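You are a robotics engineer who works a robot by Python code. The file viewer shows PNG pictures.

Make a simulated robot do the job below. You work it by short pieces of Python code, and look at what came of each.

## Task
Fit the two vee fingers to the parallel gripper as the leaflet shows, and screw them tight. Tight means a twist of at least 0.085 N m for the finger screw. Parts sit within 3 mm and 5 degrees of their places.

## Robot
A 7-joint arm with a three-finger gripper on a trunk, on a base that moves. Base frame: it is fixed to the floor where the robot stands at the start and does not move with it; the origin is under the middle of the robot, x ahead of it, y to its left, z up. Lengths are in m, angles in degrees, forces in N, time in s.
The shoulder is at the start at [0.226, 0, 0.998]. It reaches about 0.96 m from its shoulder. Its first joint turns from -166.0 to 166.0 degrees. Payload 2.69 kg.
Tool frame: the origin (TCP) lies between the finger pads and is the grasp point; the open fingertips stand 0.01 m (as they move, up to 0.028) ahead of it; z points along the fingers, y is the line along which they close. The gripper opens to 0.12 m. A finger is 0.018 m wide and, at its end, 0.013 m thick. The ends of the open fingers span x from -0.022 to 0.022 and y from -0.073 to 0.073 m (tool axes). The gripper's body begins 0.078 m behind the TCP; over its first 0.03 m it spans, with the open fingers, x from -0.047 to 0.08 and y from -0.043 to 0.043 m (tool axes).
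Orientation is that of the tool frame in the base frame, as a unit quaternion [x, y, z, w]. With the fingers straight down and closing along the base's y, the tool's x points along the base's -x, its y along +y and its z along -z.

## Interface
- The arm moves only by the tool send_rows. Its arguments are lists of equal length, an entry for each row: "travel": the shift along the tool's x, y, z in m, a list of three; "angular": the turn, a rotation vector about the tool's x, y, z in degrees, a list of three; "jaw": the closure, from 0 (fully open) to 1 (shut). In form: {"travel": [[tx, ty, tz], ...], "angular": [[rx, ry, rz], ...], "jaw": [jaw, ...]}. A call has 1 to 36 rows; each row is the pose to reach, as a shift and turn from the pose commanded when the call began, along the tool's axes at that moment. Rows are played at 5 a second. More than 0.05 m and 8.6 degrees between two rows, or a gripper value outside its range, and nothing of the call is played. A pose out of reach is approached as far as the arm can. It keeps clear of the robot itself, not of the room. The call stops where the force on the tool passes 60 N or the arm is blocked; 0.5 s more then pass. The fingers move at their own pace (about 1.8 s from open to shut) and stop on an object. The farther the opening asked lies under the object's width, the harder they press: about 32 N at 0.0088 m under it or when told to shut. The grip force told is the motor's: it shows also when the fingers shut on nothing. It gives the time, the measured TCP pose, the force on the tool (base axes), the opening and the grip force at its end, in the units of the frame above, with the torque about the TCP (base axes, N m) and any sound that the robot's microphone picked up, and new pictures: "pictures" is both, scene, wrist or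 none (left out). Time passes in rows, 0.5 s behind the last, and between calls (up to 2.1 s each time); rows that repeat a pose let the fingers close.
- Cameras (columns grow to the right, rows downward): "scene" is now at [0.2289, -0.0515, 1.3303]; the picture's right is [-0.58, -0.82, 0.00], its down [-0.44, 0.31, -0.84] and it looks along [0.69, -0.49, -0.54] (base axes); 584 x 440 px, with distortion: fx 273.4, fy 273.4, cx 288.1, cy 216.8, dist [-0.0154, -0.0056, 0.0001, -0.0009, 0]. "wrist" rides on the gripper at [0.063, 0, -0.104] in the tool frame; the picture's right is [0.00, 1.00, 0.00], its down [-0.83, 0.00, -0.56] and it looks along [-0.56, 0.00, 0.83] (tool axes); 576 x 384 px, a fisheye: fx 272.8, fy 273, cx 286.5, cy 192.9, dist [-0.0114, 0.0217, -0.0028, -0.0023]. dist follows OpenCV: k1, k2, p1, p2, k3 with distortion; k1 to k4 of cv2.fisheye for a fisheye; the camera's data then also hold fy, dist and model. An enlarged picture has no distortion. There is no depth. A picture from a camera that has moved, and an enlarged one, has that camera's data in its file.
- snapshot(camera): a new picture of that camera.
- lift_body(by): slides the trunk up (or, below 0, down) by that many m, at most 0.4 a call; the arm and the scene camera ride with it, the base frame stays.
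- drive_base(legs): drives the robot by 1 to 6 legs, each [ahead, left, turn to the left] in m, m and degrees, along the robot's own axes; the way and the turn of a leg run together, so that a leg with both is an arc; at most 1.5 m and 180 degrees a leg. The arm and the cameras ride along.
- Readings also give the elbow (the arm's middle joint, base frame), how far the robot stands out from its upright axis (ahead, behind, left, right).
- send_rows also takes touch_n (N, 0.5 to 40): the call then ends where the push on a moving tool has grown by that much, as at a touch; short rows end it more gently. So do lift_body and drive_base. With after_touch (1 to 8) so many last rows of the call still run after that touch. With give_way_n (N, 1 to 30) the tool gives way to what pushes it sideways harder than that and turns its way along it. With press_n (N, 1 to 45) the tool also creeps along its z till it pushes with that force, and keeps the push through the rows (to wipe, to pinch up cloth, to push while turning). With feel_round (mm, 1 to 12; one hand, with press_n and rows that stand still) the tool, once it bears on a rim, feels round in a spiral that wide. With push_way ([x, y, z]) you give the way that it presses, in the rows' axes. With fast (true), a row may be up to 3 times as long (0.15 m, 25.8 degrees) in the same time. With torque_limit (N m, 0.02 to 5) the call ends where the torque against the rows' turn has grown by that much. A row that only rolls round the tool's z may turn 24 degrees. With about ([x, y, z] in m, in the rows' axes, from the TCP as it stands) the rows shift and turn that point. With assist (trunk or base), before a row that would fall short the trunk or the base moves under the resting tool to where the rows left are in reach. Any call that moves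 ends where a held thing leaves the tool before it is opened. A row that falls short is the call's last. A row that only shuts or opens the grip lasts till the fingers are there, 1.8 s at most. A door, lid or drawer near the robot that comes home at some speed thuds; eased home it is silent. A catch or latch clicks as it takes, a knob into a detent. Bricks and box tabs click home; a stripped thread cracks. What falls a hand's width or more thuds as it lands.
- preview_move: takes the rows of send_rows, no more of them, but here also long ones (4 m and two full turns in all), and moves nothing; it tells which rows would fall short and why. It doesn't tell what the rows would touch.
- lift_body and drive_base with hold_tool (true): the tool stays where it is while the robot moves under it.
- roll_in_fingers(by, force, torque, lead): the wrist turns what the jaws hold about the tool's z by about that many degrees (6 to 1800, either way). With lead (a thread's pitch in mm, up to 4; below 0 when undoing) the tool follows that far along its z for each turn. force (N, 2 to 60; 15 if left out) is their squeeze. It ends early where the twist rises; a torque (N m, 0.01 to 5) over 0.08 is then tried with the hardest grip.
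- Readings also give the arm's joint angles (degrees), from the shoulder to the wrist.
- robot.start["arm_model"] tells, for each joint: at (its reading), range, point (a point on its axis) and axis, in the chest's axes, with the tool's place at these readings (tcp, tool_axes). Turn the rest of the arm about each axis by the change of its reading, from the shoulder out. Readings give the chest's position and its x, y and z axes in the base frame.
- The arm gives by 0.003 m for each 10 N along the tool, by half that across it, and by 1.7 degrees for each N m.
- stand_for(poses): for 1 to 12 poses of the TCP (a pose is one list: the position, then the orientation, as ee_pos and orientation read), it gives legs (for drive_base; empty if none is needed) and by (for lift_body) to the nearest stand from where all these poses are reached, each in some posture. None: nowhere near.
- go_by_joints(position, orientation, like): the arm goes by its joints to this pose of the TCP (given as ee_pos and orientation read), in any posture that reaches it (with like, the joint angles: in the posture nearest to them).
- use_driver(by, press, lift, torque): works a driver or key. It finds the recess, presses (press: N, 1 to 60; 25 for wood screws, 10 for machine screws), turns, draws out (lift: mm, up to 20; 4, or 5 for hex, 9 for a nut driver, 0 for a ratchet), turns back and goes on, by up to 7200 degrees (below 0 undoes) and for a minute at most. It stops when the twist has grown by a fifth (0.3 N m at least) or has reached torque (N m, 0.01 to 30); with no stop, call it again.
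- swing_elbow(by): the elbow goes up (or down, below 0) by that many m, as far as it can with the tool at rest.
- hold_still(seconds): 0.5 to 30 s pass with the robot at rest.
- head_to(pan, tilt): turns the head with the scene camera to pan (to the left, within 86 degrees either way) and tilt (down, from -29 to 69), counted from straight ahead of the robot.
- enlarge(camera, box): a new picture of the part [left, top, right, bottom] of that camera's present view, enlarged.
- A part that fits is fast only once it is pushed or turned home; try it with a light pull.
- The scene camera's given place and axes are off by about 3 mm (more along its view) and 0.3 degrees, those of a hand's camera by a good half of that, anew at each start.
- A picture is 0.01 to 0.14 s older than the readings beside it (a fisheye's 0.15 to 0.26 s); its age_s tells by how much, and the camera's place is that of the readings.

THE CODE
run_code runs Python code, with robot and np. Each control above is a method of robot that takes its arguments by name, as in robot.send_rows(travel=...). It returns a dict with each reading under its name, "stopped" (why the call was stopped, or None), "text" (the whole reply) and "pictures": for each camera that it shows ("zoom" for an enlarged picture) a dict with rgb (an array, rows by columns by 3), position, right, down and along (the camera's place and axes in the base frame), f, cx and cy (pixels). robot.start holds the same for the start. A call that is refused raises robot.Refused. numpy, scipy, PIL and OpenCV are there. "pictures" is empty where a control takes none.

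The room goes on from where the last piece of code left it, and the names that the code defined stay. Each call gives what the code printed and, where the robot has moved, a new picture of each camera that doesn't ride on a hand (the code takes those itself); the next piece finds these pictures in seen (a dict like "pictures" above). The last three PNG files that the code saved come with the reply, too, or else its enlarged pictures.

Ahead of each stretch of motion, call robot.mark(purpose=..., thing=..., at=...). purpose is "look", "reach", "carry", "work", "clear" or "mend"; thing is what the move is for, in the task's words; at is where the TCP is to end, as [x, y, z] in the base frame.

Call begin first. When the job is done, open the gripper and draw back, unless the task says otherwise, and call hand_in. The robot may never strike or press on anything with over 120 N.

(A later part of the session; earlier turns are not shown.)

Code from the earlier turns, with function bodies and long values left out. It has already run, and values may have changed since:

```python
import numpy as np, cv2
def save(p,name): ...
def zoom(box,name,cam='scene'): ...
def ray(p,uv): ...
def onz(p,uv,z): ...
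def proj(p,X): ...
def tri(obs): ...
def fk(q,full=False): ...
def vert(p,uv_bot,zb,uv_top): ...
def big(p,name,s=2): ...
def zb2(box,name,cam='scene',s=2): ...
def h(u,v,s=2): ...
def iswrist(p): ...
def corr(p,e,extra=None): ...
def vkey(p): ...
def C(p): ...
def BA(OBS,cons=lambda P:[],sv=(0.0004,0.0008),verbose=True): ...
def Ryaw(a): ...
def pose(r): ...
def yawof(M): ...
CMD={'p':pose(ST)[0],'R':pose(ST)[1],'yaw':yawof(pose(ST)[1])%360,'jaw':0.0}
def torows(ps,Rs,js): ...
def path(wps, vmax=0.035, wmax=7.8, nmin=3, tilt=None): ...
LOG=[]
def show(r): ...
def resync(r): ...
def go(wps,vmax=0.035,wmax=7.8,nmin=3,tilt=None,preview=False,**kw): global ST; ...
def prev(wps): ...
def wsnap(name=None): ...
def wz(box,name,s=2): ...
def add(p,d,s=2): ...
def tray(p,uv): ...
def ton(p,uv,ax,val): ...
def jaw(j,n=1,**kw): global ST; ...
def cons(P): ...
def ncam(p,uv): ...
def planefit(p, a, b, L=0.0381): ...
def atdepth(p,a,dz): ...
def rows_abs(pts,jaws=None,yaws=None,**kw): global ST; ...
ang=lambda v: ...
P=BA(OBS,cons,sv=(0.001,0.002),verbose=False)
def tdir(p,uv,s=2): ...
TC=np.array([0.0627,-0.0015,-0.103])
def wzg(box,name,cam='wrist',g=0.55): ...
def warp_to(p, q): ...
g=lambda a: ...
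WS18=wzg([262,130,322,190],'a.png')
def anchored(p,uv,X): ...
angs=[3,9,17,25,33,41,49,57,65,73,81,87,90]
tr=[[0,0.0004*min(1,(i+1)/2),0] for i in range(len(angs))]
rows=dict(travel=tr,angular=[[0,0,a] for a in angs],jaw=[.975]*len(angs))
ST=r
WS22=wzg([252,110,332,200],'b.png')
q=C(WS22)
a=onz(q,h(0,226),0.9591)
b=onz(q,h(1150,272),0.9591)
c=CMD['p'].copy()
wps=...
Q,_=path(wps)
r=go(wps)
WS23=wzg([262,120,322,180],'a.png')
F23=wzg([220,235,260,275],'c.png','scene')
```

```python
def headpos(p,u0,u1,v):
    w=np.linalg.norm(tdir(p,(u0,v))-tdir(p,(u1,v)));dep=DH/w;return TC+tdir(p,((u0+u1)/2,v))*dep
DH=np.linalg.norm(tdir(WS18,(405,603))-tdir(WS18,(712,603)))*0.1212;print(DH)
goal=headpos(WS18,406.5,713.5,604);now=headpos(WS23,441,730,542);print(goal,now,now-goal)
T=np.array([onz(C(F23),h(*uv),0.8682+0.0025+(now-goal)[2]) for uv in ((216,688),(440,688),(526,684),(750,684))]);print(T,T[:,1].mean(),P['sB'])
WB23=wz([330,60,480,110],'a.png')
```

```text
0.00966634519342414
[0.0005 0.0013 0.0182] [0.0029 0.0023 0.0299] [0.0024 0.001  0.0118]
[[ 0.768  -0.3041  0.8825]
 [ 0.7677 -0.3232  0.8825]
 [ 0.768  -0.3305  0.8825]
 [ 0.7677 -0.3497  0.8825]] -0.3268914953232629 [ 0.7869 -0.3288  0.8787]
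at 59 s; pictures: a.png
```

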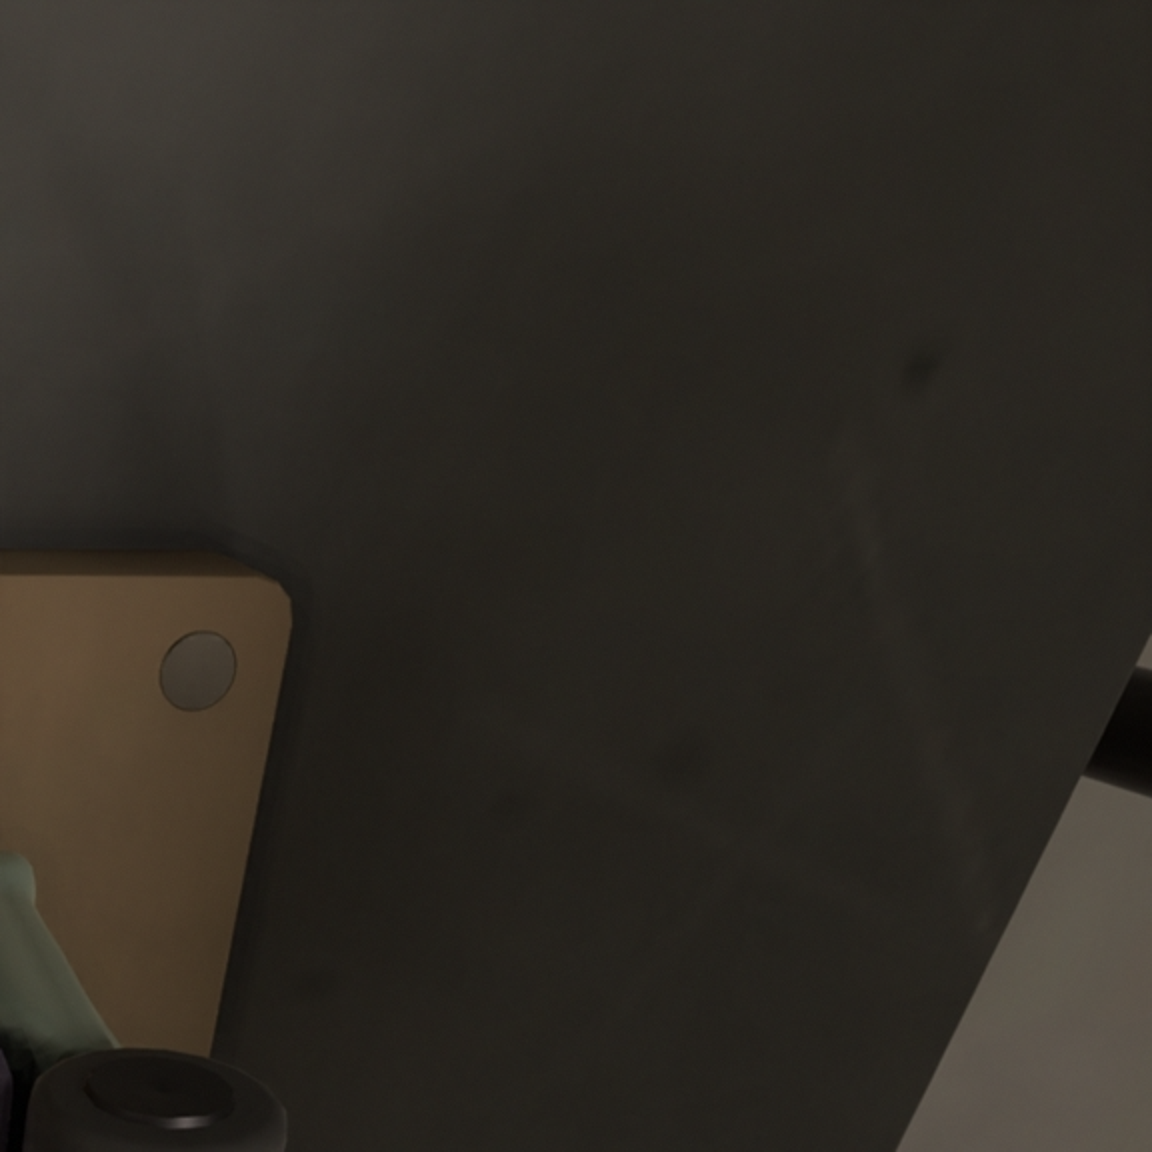

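```python
c=CMD['p'].copy();step=np.array([-0.001,-0.0024,-0.0116])
r=rows_abs([c+step*np.array([a,a,b]) for a,b in ((.4,.2),(.85,.55),(1,.85),(1,1))],jaws=[.85,.86,.87,.875])
WS24=wzg([262,130,322,190],'a.png')
```

```text
t 60.4 pos [ 0.7882 -0.3301  0.8982] yaw -90.32 z-axis [ 0.0028 -0.0028 -1.    ] F [0.2, 0.1, 0.2] M [0.0, 0.01, 0.03] open 0.0151 grip 0.1 q [-85.8, 107.6, 73.9, 129.6, 66.3, 90.5, 42.9] stopped None
joints allow a turn about the tool's z of: [130.0, -30.0]
cmd [ 0.7875 -0.3307  0.9004] err mm [ 0.7  0.6 -2.2]
at 60 s; pictures: scene, a.png
```

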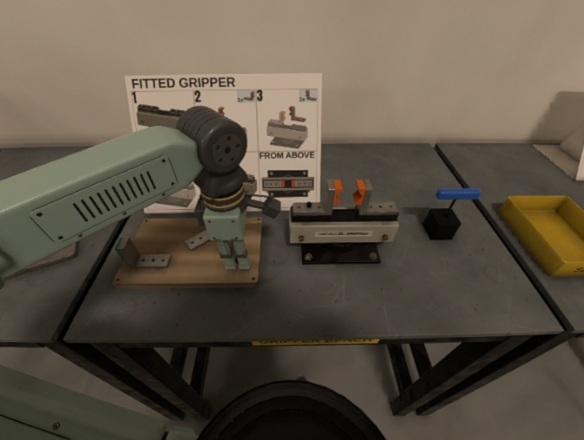

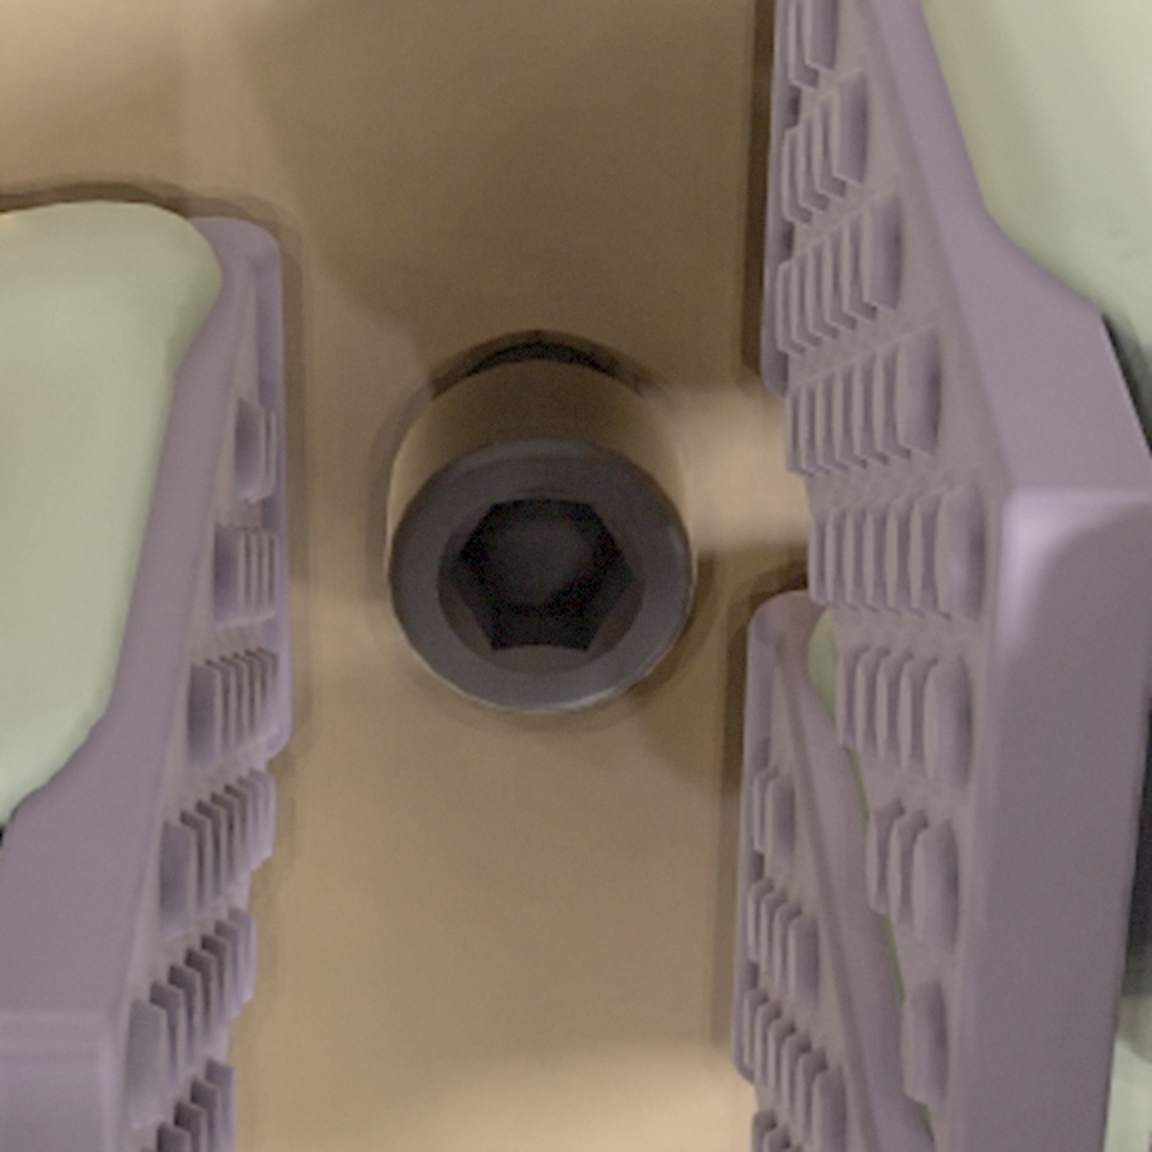

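```python
print(headpos(WS24,389,696,579)-goal)
c=CMD['p'].copy()
r=rows_abs([c+[0.0004,-0.0004,0],c+[0.0008,-0.0008,0]],jaws=[.89,.903])
WS25=wzg([262,130,322,190],'a.png')
```

```text
[ 0.0006 -0.0006  0.0004]
t 61.2 pos [ 0.7883 -0.3327  0.8976] yaw -90.32 z-axis [ 0.0028 -0.0028 -1.    ] F [0.1, -0.3, 0.5] M [-0.01, -0.03, 0.0] open 0.0114 grip 0.1 q [-85.4, 107.7, 73.9, 129.6, 66.2, 90.3, 42.6] stopped None
joints allow a turn about the tool's z of: [130.0, -30.0]
cmd [ 0.7883 -0.3315  0.9004] err mm [ 0.  -1.2 -2.8]
at 61 s; pictures: scene, a.png
```

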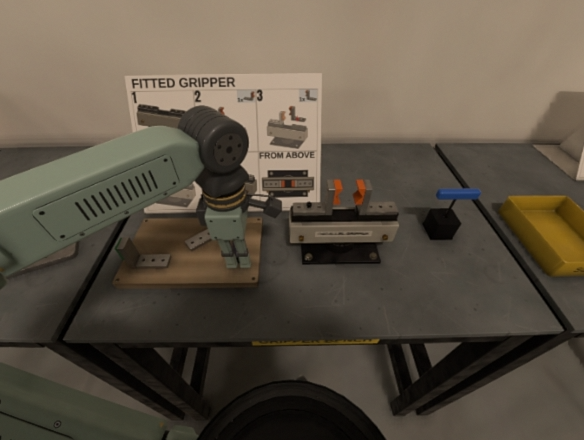

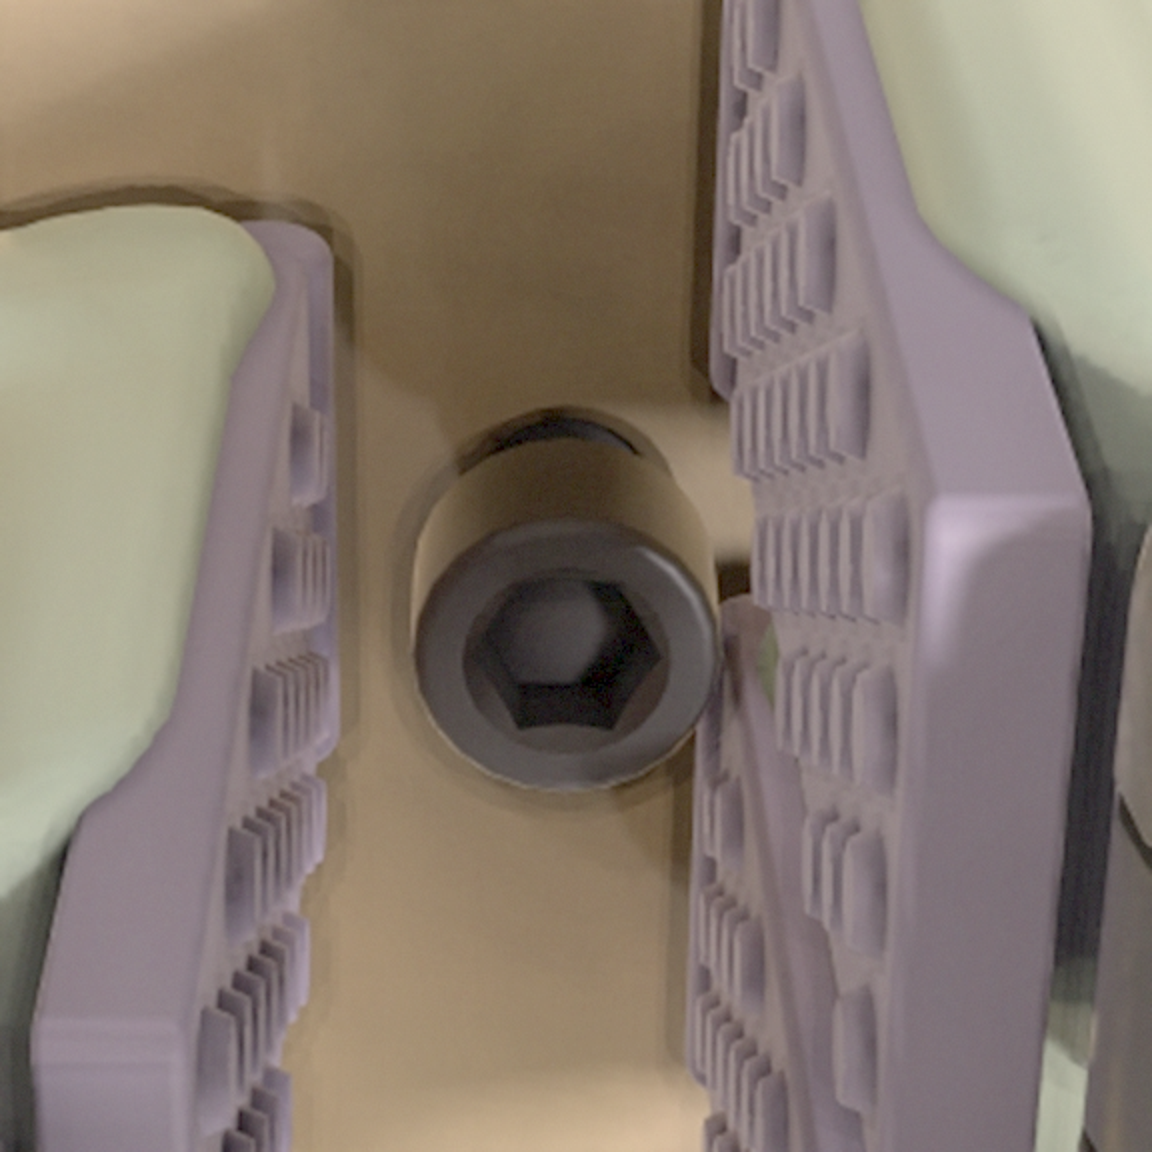

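```python
print(headpos(WS25,415,721,657)-goal)
c=CMD['p'].copy()
r=rows_abs([c+[-0.0001,0.0008,0],c+[-0.0002,0.0016,0]],jaws=[.903,.903])
WS26=wzg([262,130,322,190],'a.png')
```

```text
[-0.0016  0.0003 -0.0005]
t 61.9 pos [ 0.7877 -0.3294  0.8996] yaw -90.32 z-axis [ 0.0028 -0.0028 -1.    ] F [-0.7, -0.5, 0.5] M [0.01, 0.05, 0.02] open 0.0114 grip 0.0 q [-85.7, 107.6, 73.8, 129.4, 66.2, 90.5, 42.9] stopped None
joints allow a turn about the tool's z of: [130.0, -30.0]
cmd [ 0.7881 -0.3299  0.9004] err mm [-0.4  0.5 -0.8]
at 62 s; pictures: scene, a.png
```

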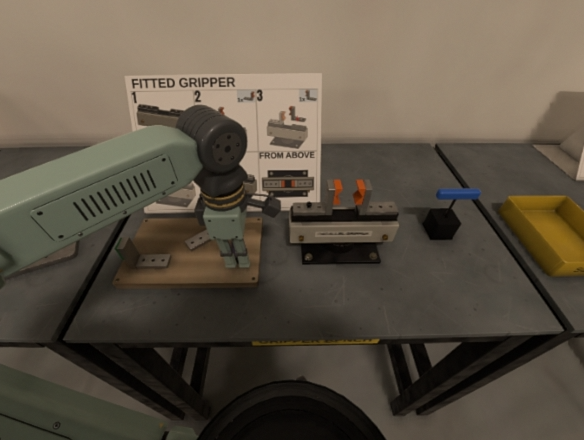

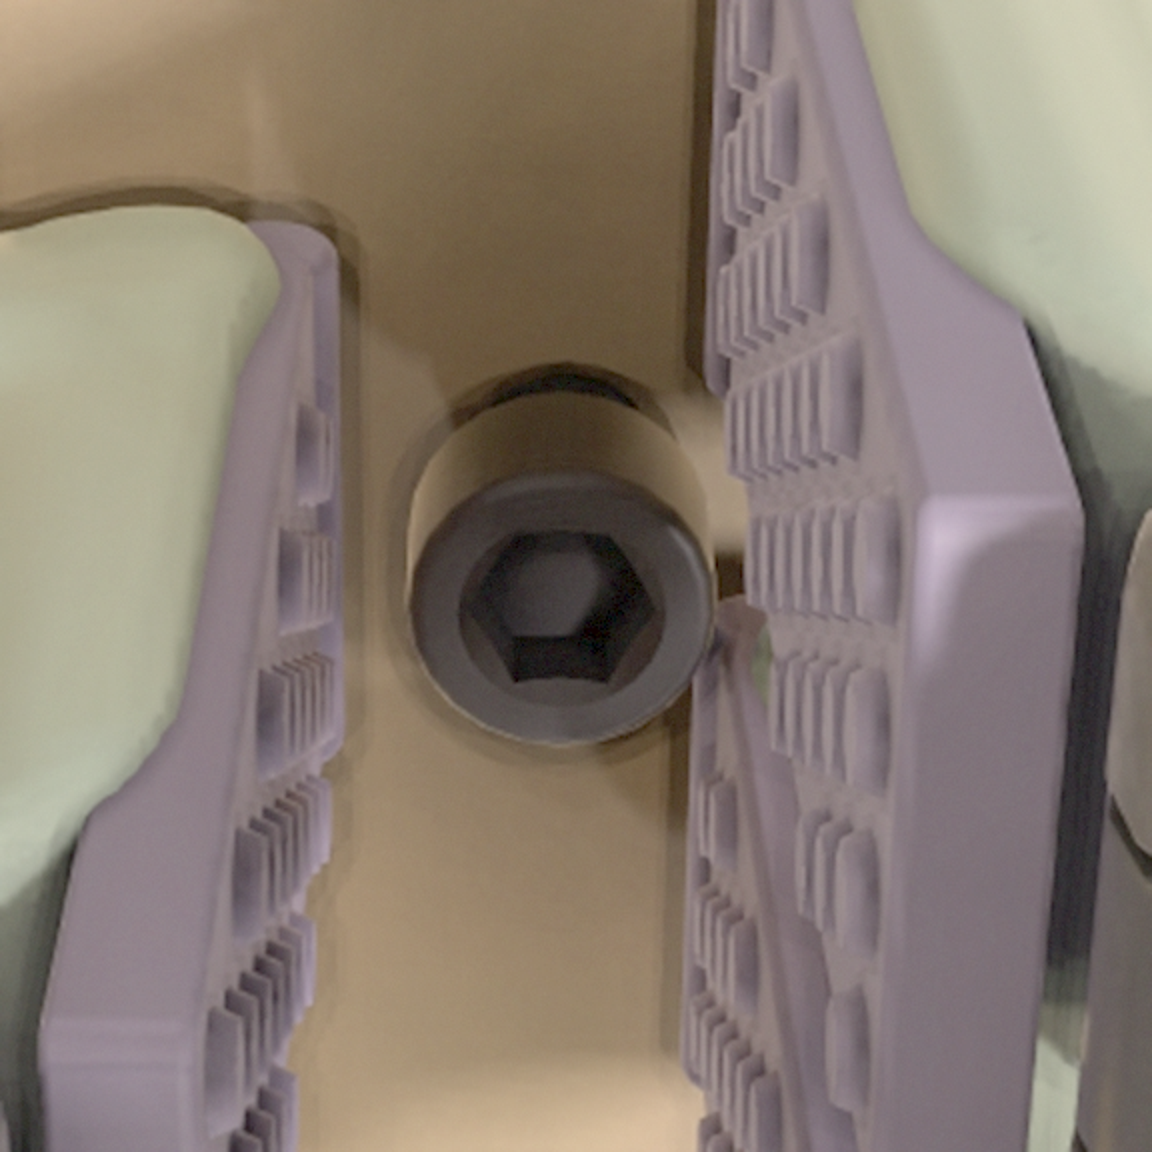

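```python
r=jaw(0.975)
WS27=wzg([262,130,322,190],'a.png')
```

```text
t 62.7 pos [ 0.7877 -0.3294  0.8996] yaw -90.32 z-axis [ 0.0028 -0.0028 -1.    ] F [-0.3, -0.3, -0.8] M [-0.02, 0.02, -0.02] open 0.0071 grip 18.2 q [-85.7, 107.6, 73.8, 129.4, 66.2, 90.5, 43.0] stopped None
mean force: [-0.06, 0.18, 0.17]
joints allow a turn about the tool's z of: [130.0, -30.0]
at 63 s; pictures: scene, a.png
```

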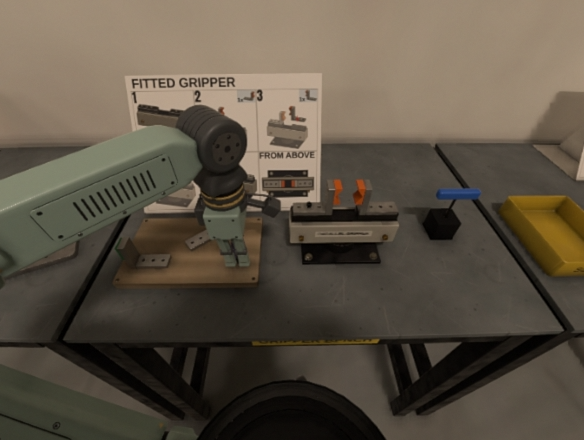

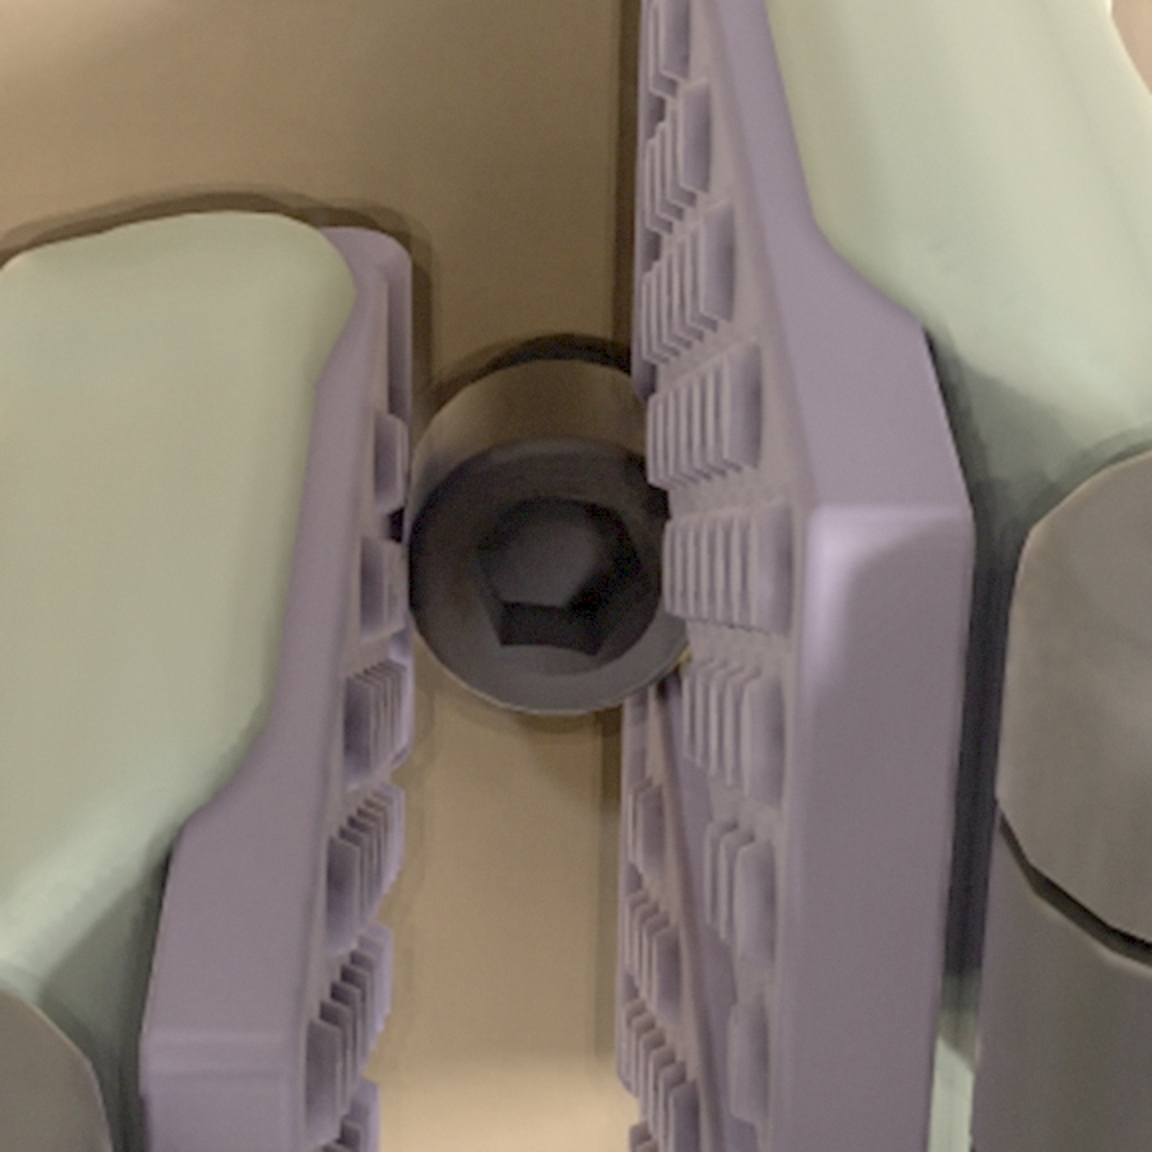

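```python
robot.mark(purpose='carry',thing='second finger screw to the right finger',at=[0.846,-0.602,0.989])
c=CMD['p'].copy()
wps=[(c+[0,0,0.025],270,.975),(c+[0,-0.004,0.06],274,.975),([0.788,-0.40,1.03],297,.975),([0.797,-0.53,1.046],335,.975),([0.828,-0.596,1.036],355,.975),([0.846,-0.602,1.011],360,.975)]
Q=go(wps,vmax=0.032,preview=True);print(Q)
r=go(wps,vmax=0.032)
W28=wsnap('a.png')
WS28=wzg([252,110,332,200],'b.png')
G28=wzg([355,180,400,220],'c.png','scene')
```

```text
16 rows
every row is in reach
[[  0.7881  -0.3299   0.9107 270.       0.975 ]
 [  0.7881  -0.3301   0.9314 270.1777   0.975 ]
 [  0.7881  -0.3343   0.962  274.2792   0.975 ]
 [  0.7881  -0.3483   0.9894 280.3502   0.975 ]
 [  0.788   -0.3694   1.012  287.3536   0.975 ]
 [  0.788   -0.3934   1.0277 294.8983   0.975 ]
 [  0.7882  -0.4174   1.0341 302.4468   0.975 ]
 [  0.7891  -0.4429   1.0388 309.9954   0.975 ]
 [  0.7908  -0.4693   1.0424 317.5439   0.975 ]
 [  0.7931  -0.4959   1.0448 325.0924   0.975 ]
 [  0.796   -0.522    1.0459 332.6409   0.975 ]
 [  0.8013  -0.5485   1.0454 340.1894   0.975 ]
 [  0.8125  -0.5761   1.0423 347.7379   0.975 ]
 [  0.8287  -0.5964   1.0356 355.2864   0.975 ]
 [  0.8406  -0.6013   1.0198 358.7683   0.975 ]
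 [  0.846   -0.602    1.011  360.       0.975 ]]
t 66.3 pos [ 0.844  -0.6039  1.0087] yaw 0.00 z-axis [ 0.004 -0.002 -1.   ] F [0.1, -0.3, -0.2] M [0.0, 0.01, 0.0] open 0.0071 grip 25.5 q [-35.8, 115.9, 70.9, 105.0, 59.8, 99.7, -77.1] stopped None
joints allow a turn about the tool's z of: [250.0, -100.0]
cmd [ 0.846 -0.602  1.011] err mm [-2.  -1.9 -2.3]
at 66 s; pictures: scene, a.png, b.png, c.png
```

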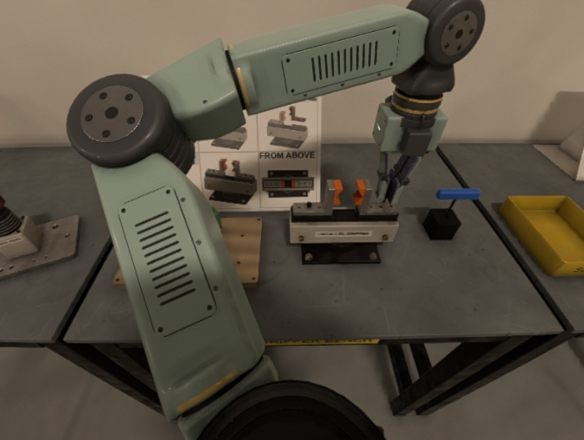

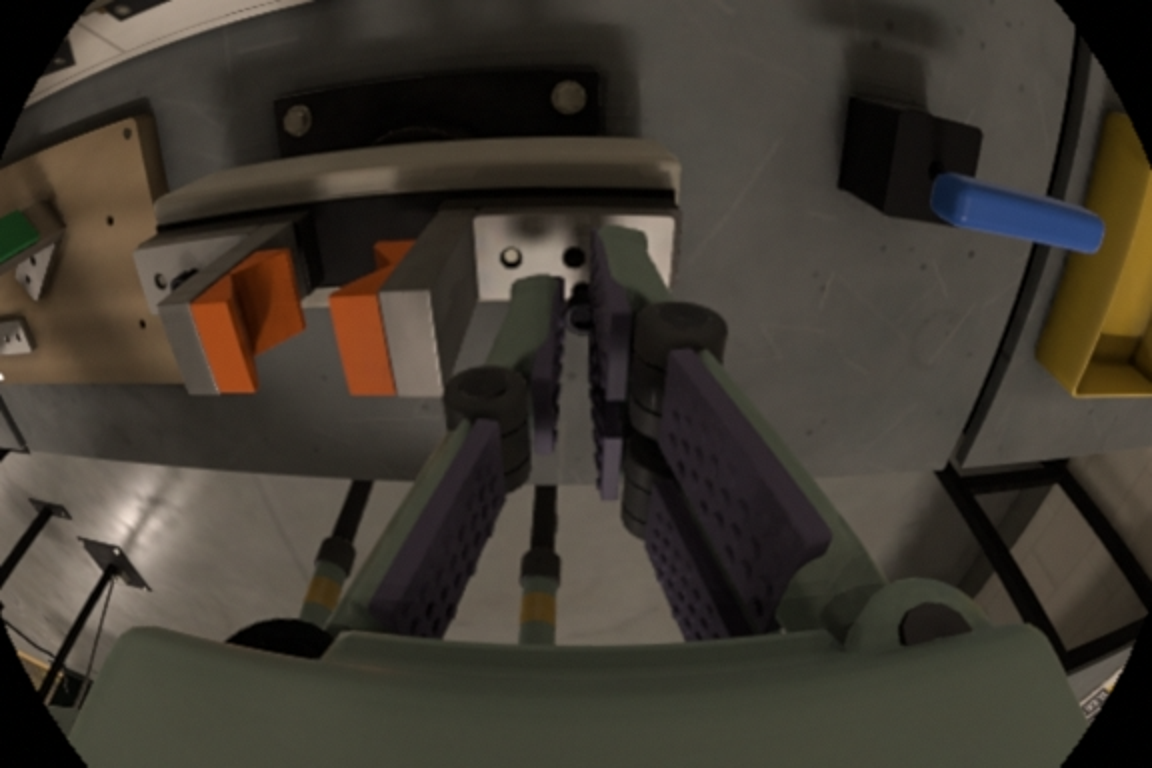

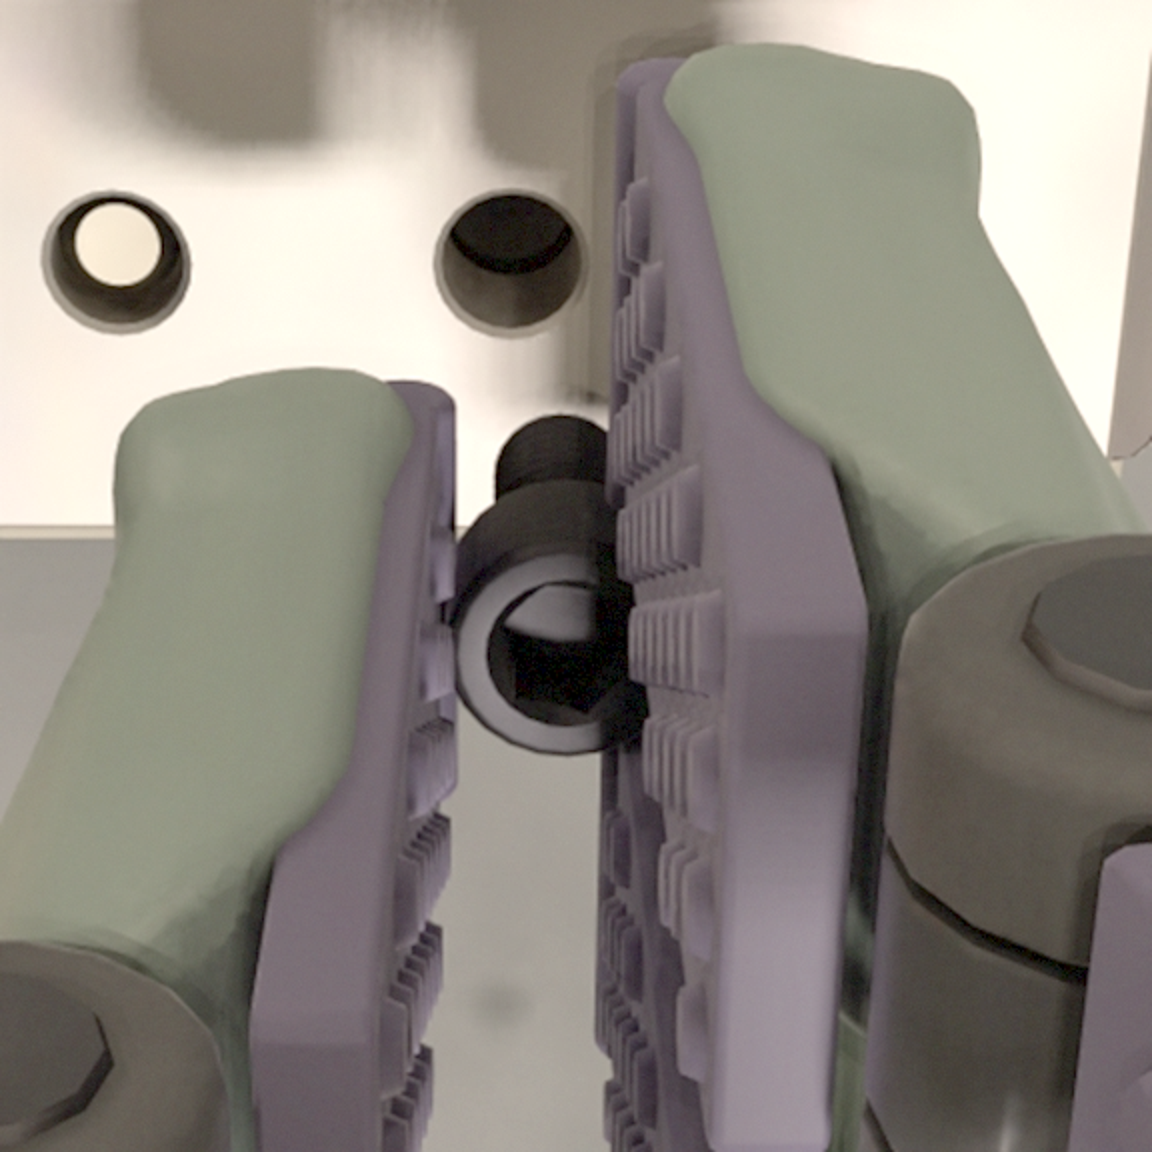

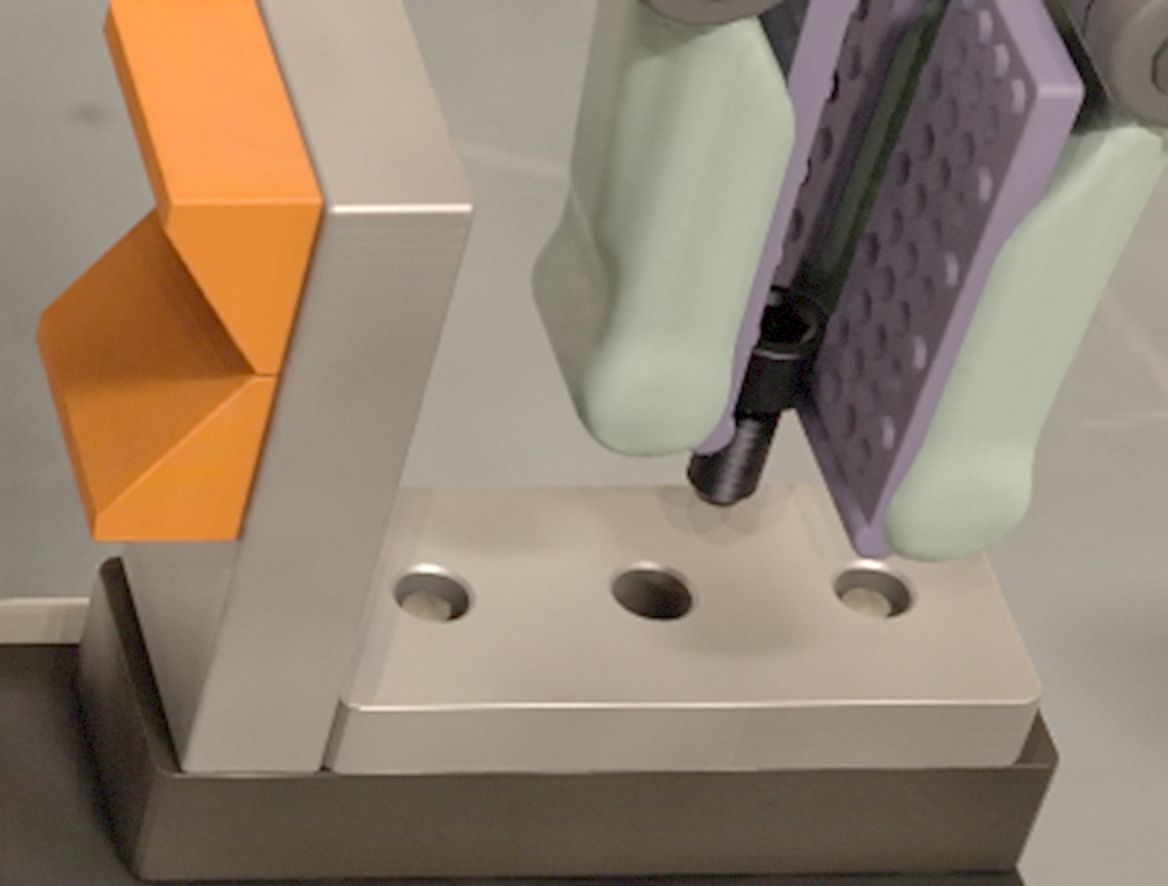

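```python
HR=np.array([0.8464,-0.6033,0.9590])
qs,e1=anchored(G28,(652,591),HR);qw,e2=anchored(WS28,(511.5,263),HR);print(e1,e2)
for n,a,b in (('head top',(780,322),(567,654)),('shank end',(722,474),(561,474))):
    X,e=tri([(qs,h(*a)),(qw,h(*b))]);print(n,(X-HR)*1e3,e)
print('pin hole',(tri([(qs,h(433,593)),(qw,h(116,262))])[0]-HR)*1e3)
a,b=planefit(WS28,(511.5,263),(116,262),0.01905);print(a,qw['position']-HR)
WK28=wz([410,35,565,140],'a.png')
K28=zb2([415,175,495,245],'b.png')
```

```text
[0.6251 0.5242 0.3981] [-1.5008  0.0309  0.5532]
head top [-3.6751 -1.8214 33.411 ] [0.26, 0.26]
shank end [-3.3433 -1.6363 16.4152] [0.51, 0.51]
pin hole [-0.0098 18.8453  0.0289]
[-0.0576 -0.0013 -0.1561] [0.0566 0.0013 0.1535]
at 66 s; pictures: a.png, b.png
```

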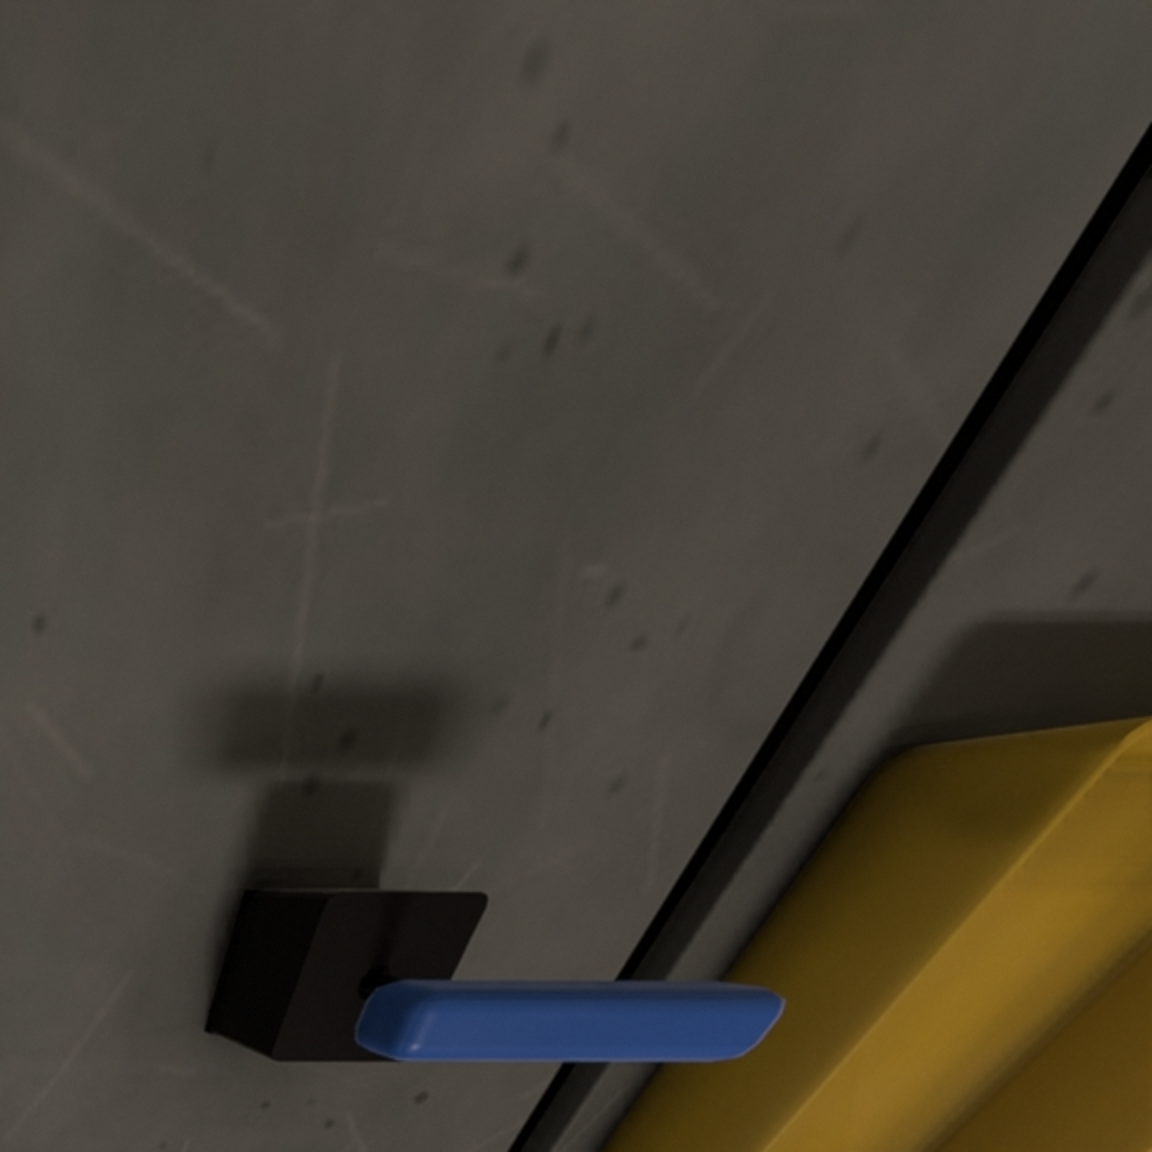

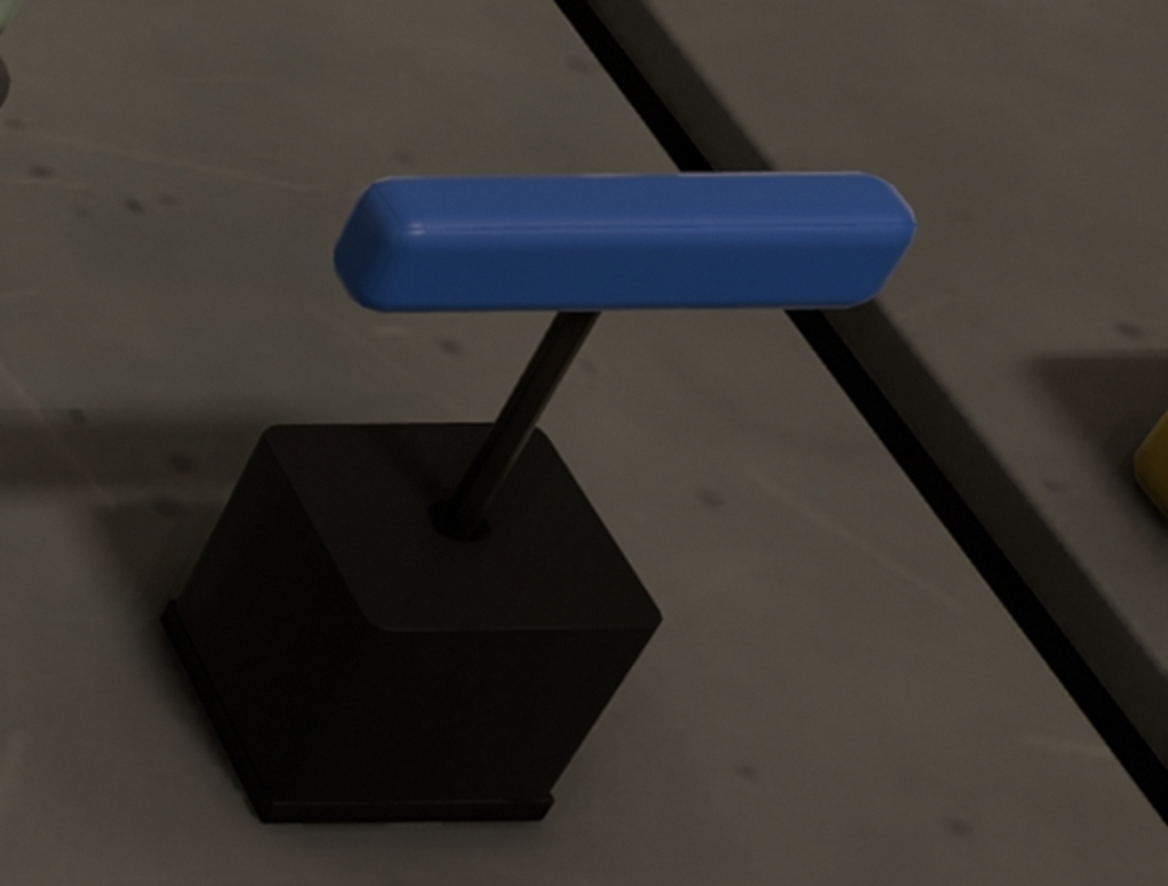

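```python
c=CMD['p'].copy();step=np.array([0.0033,0.0016,-0.011])
r=rows_abs([c+step*np.array([a,a,b]) for a,b in ((.4,.2),(.85,.55),(1,.85),(1,1))])
WS29=wzg([252,110,332,200],'b.png')
G29=wzg([355,180,400,220],'c.png','scene')
```

```text
t 67.3 pos [ 0.8495 -0.6007  0.999 ] yaw 0.00 z-axis [ 0.006 -0.004 -1.   ] F [0.1, 0.0, 0.1] M [0.03, -0.04, -0.01] open 0.0071 grip 25.3 q [-36.4, 115.1, 71.7, 105.8, 60.8, 98.8, -76.6] stopped None
joints allow a turn about the tool's z of: [250.0, -100.0]
cmd [ 0.8493 -0.6004  1.    ] err mm [ 0.2 -0.3 -1. ]
at 67 s; pictures: scene, b.png, c.png
```

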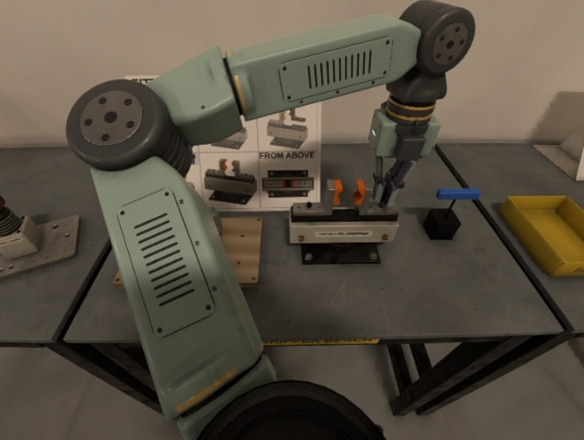

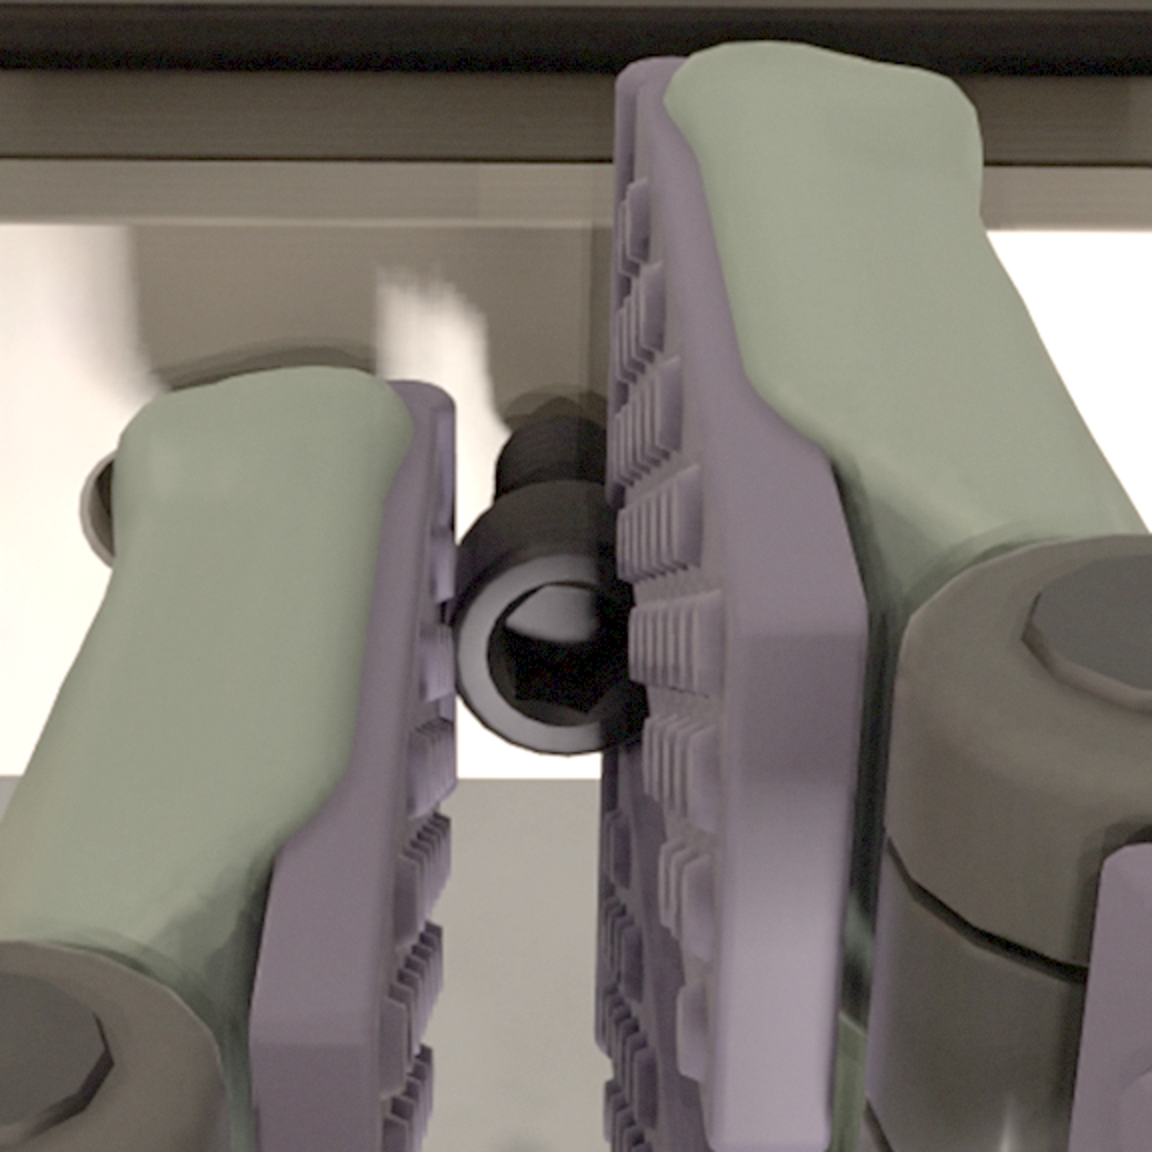

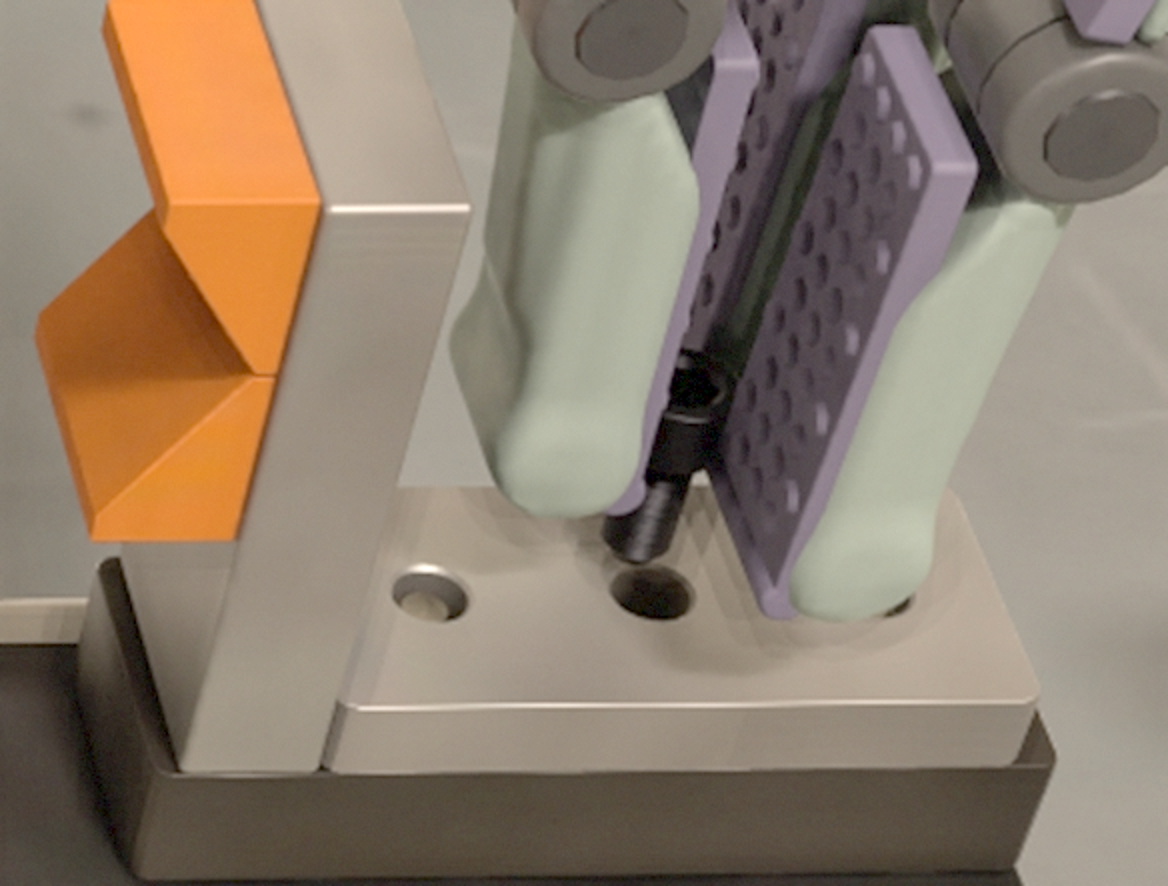

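```python
HP=HR+[0,0.01895,0]
qs,e1=anchored(G29,(652,591),HR);qw,e2=anchored(WS29,(159,509),HP);print(e1,e2)
print(onz(qw,h(500,226),HR[2])-HR,onz(qw,h(500,778),HR[2])-HR,onz(qw,h(80,509),HR[2])-HP)
for n,a,b in (('head top',(688,385),(567,654)),('shank end',(637,532),(561,474))):
    X,e=tri([(qs,h(*a)),(qw,h(*b))]);print(n,(X-HR)*1e3,e)
```

```text
[0.6255 0.5668 0.3765] [-0.1232 -1.4205 -0.0905]
[0.0134 0.0034 0.    ] [-0.0139  0.0032  0.    ] [-0.      0.0036  0.    ]
head top [ 3.1292  0.9316 20.7469] [0.2, 0.2]
shank end [3.5203 0.9506 3.6544] [0.31, 0.31]
at 67 s; pictures: none, as the robot has not moved
```

```python
WS30=wzg([252,110,332,200],'b.png')
G30=wzg([355,180,400,220],'c.png','scene')
def shift(a,b,box):
    x0,y0,x1,y1=box;A=cv2.cvtColor(a['rgb'],cv2.COLOR_RGB2GRAY)[y0:y1,x0:x1].astype(np.float32);B=cv2.cvtColor(b['rgb'],cv2.COLOR_RGB2GRAY)[y0:y1,x0:x1].astype(np.float32)
    return cv2.phaseCorrelate(A,B,cv2.createHanningWindow(A.shape[::-1],cv2.CV_32F))
print(shift(G29,G30,(230,100,480,270)),shift(WS29,WS30,(0,60,280,180)))
for r in LOG[-8:]:
    pp,MM=fk(r['joint angles']);print(r['time_s'],np.array(r['ee_pos']),pp,r['chest position'],r['robot x, y, heading'],r['chest axes'][0],r['chest axes'][2])
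```

```text
((0.010540208343300606, 0.05620552649905619), 0.9263284088982476) ((-0.028855408186672094, -0.04082420794548369), 0.8082524904498347)
55.9 [ 0.8467 -0.4683  0.9866] [ 0.4914 -0.0399 -0.0101] [0.356, -0.4199, 0.997] [0.2297, -0.4199, -1.0] [0.9999, -0.0154, 0.0] [0.0, 0.0, 1.0]
59.4 [ 0.7891 -0.3273  0.9109] [ 0.4308  0.0995 -0.0878] [0.3559, -0.4199, 0.9973] [0.2297, -0.4199, -1.0] [0.9999, -0.0155, 0.0001] [-0.0001, -0.0001, 1.0]
60.4 [ 0.7882 -0.3301  0.8982] [ 0.4304  0.0978 -0.0992] [0.356, -0.4199, 0.9973] [0.2297, -0.4199, -1.0] [0.9999, -0.0155, 0.0] [0.0, 0.0, 1.0]
61.2 [ 0.7883 -0.3327  0.8976] [ 0.4313  0.0948 -0.099 ] [0.356, -0.4199, 0.9973] [0.2297, -0.4199, -1.0] [0.9999, -0.0155, 0.0] [0.0, 0.0, 1.0]
61.9 [ 0.7877 -0.3294  0.8996] [ 0.4314  0.0974 -0.0981] [0.356, -0.4199, 0.9973] [0.2297, -0.4199, -1.0] [0.9999, -0.0155, 0.0] [0.0, 0.0, 1.0]
62.7 [ 0.7877 -0.3294  0.8996] [ 0.4314  0.0974 -0.0981] [0.356, -0.4199, 0.9973] [0.2297, -0.4199, -1.0] [0.9999, -0.0155, 0.0] [0.0, 0.0, 1.0]
66.3 [ 0.844  -0.6039  1.0087] [ 0.4917 -0.1755  0.0114] [0.356, -0.4199, 0.9974] [0.2297, -0.4199, -1.0] [0.9999, -0.0155, 0.0] [0.0, -0.0001, 1.0]
67.3 [ 0.8495 -0.6007  0.999 ] [ 0.4955 -0.1719  0.0013] [0.356, -0.4199, 0.9974] [0.2297, -0.4199, -1.0] [0.9999, -0.0155, 0.0] [0.0, 0.0, 1.0]
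at 67 s; pictures: b.png, c.png
```

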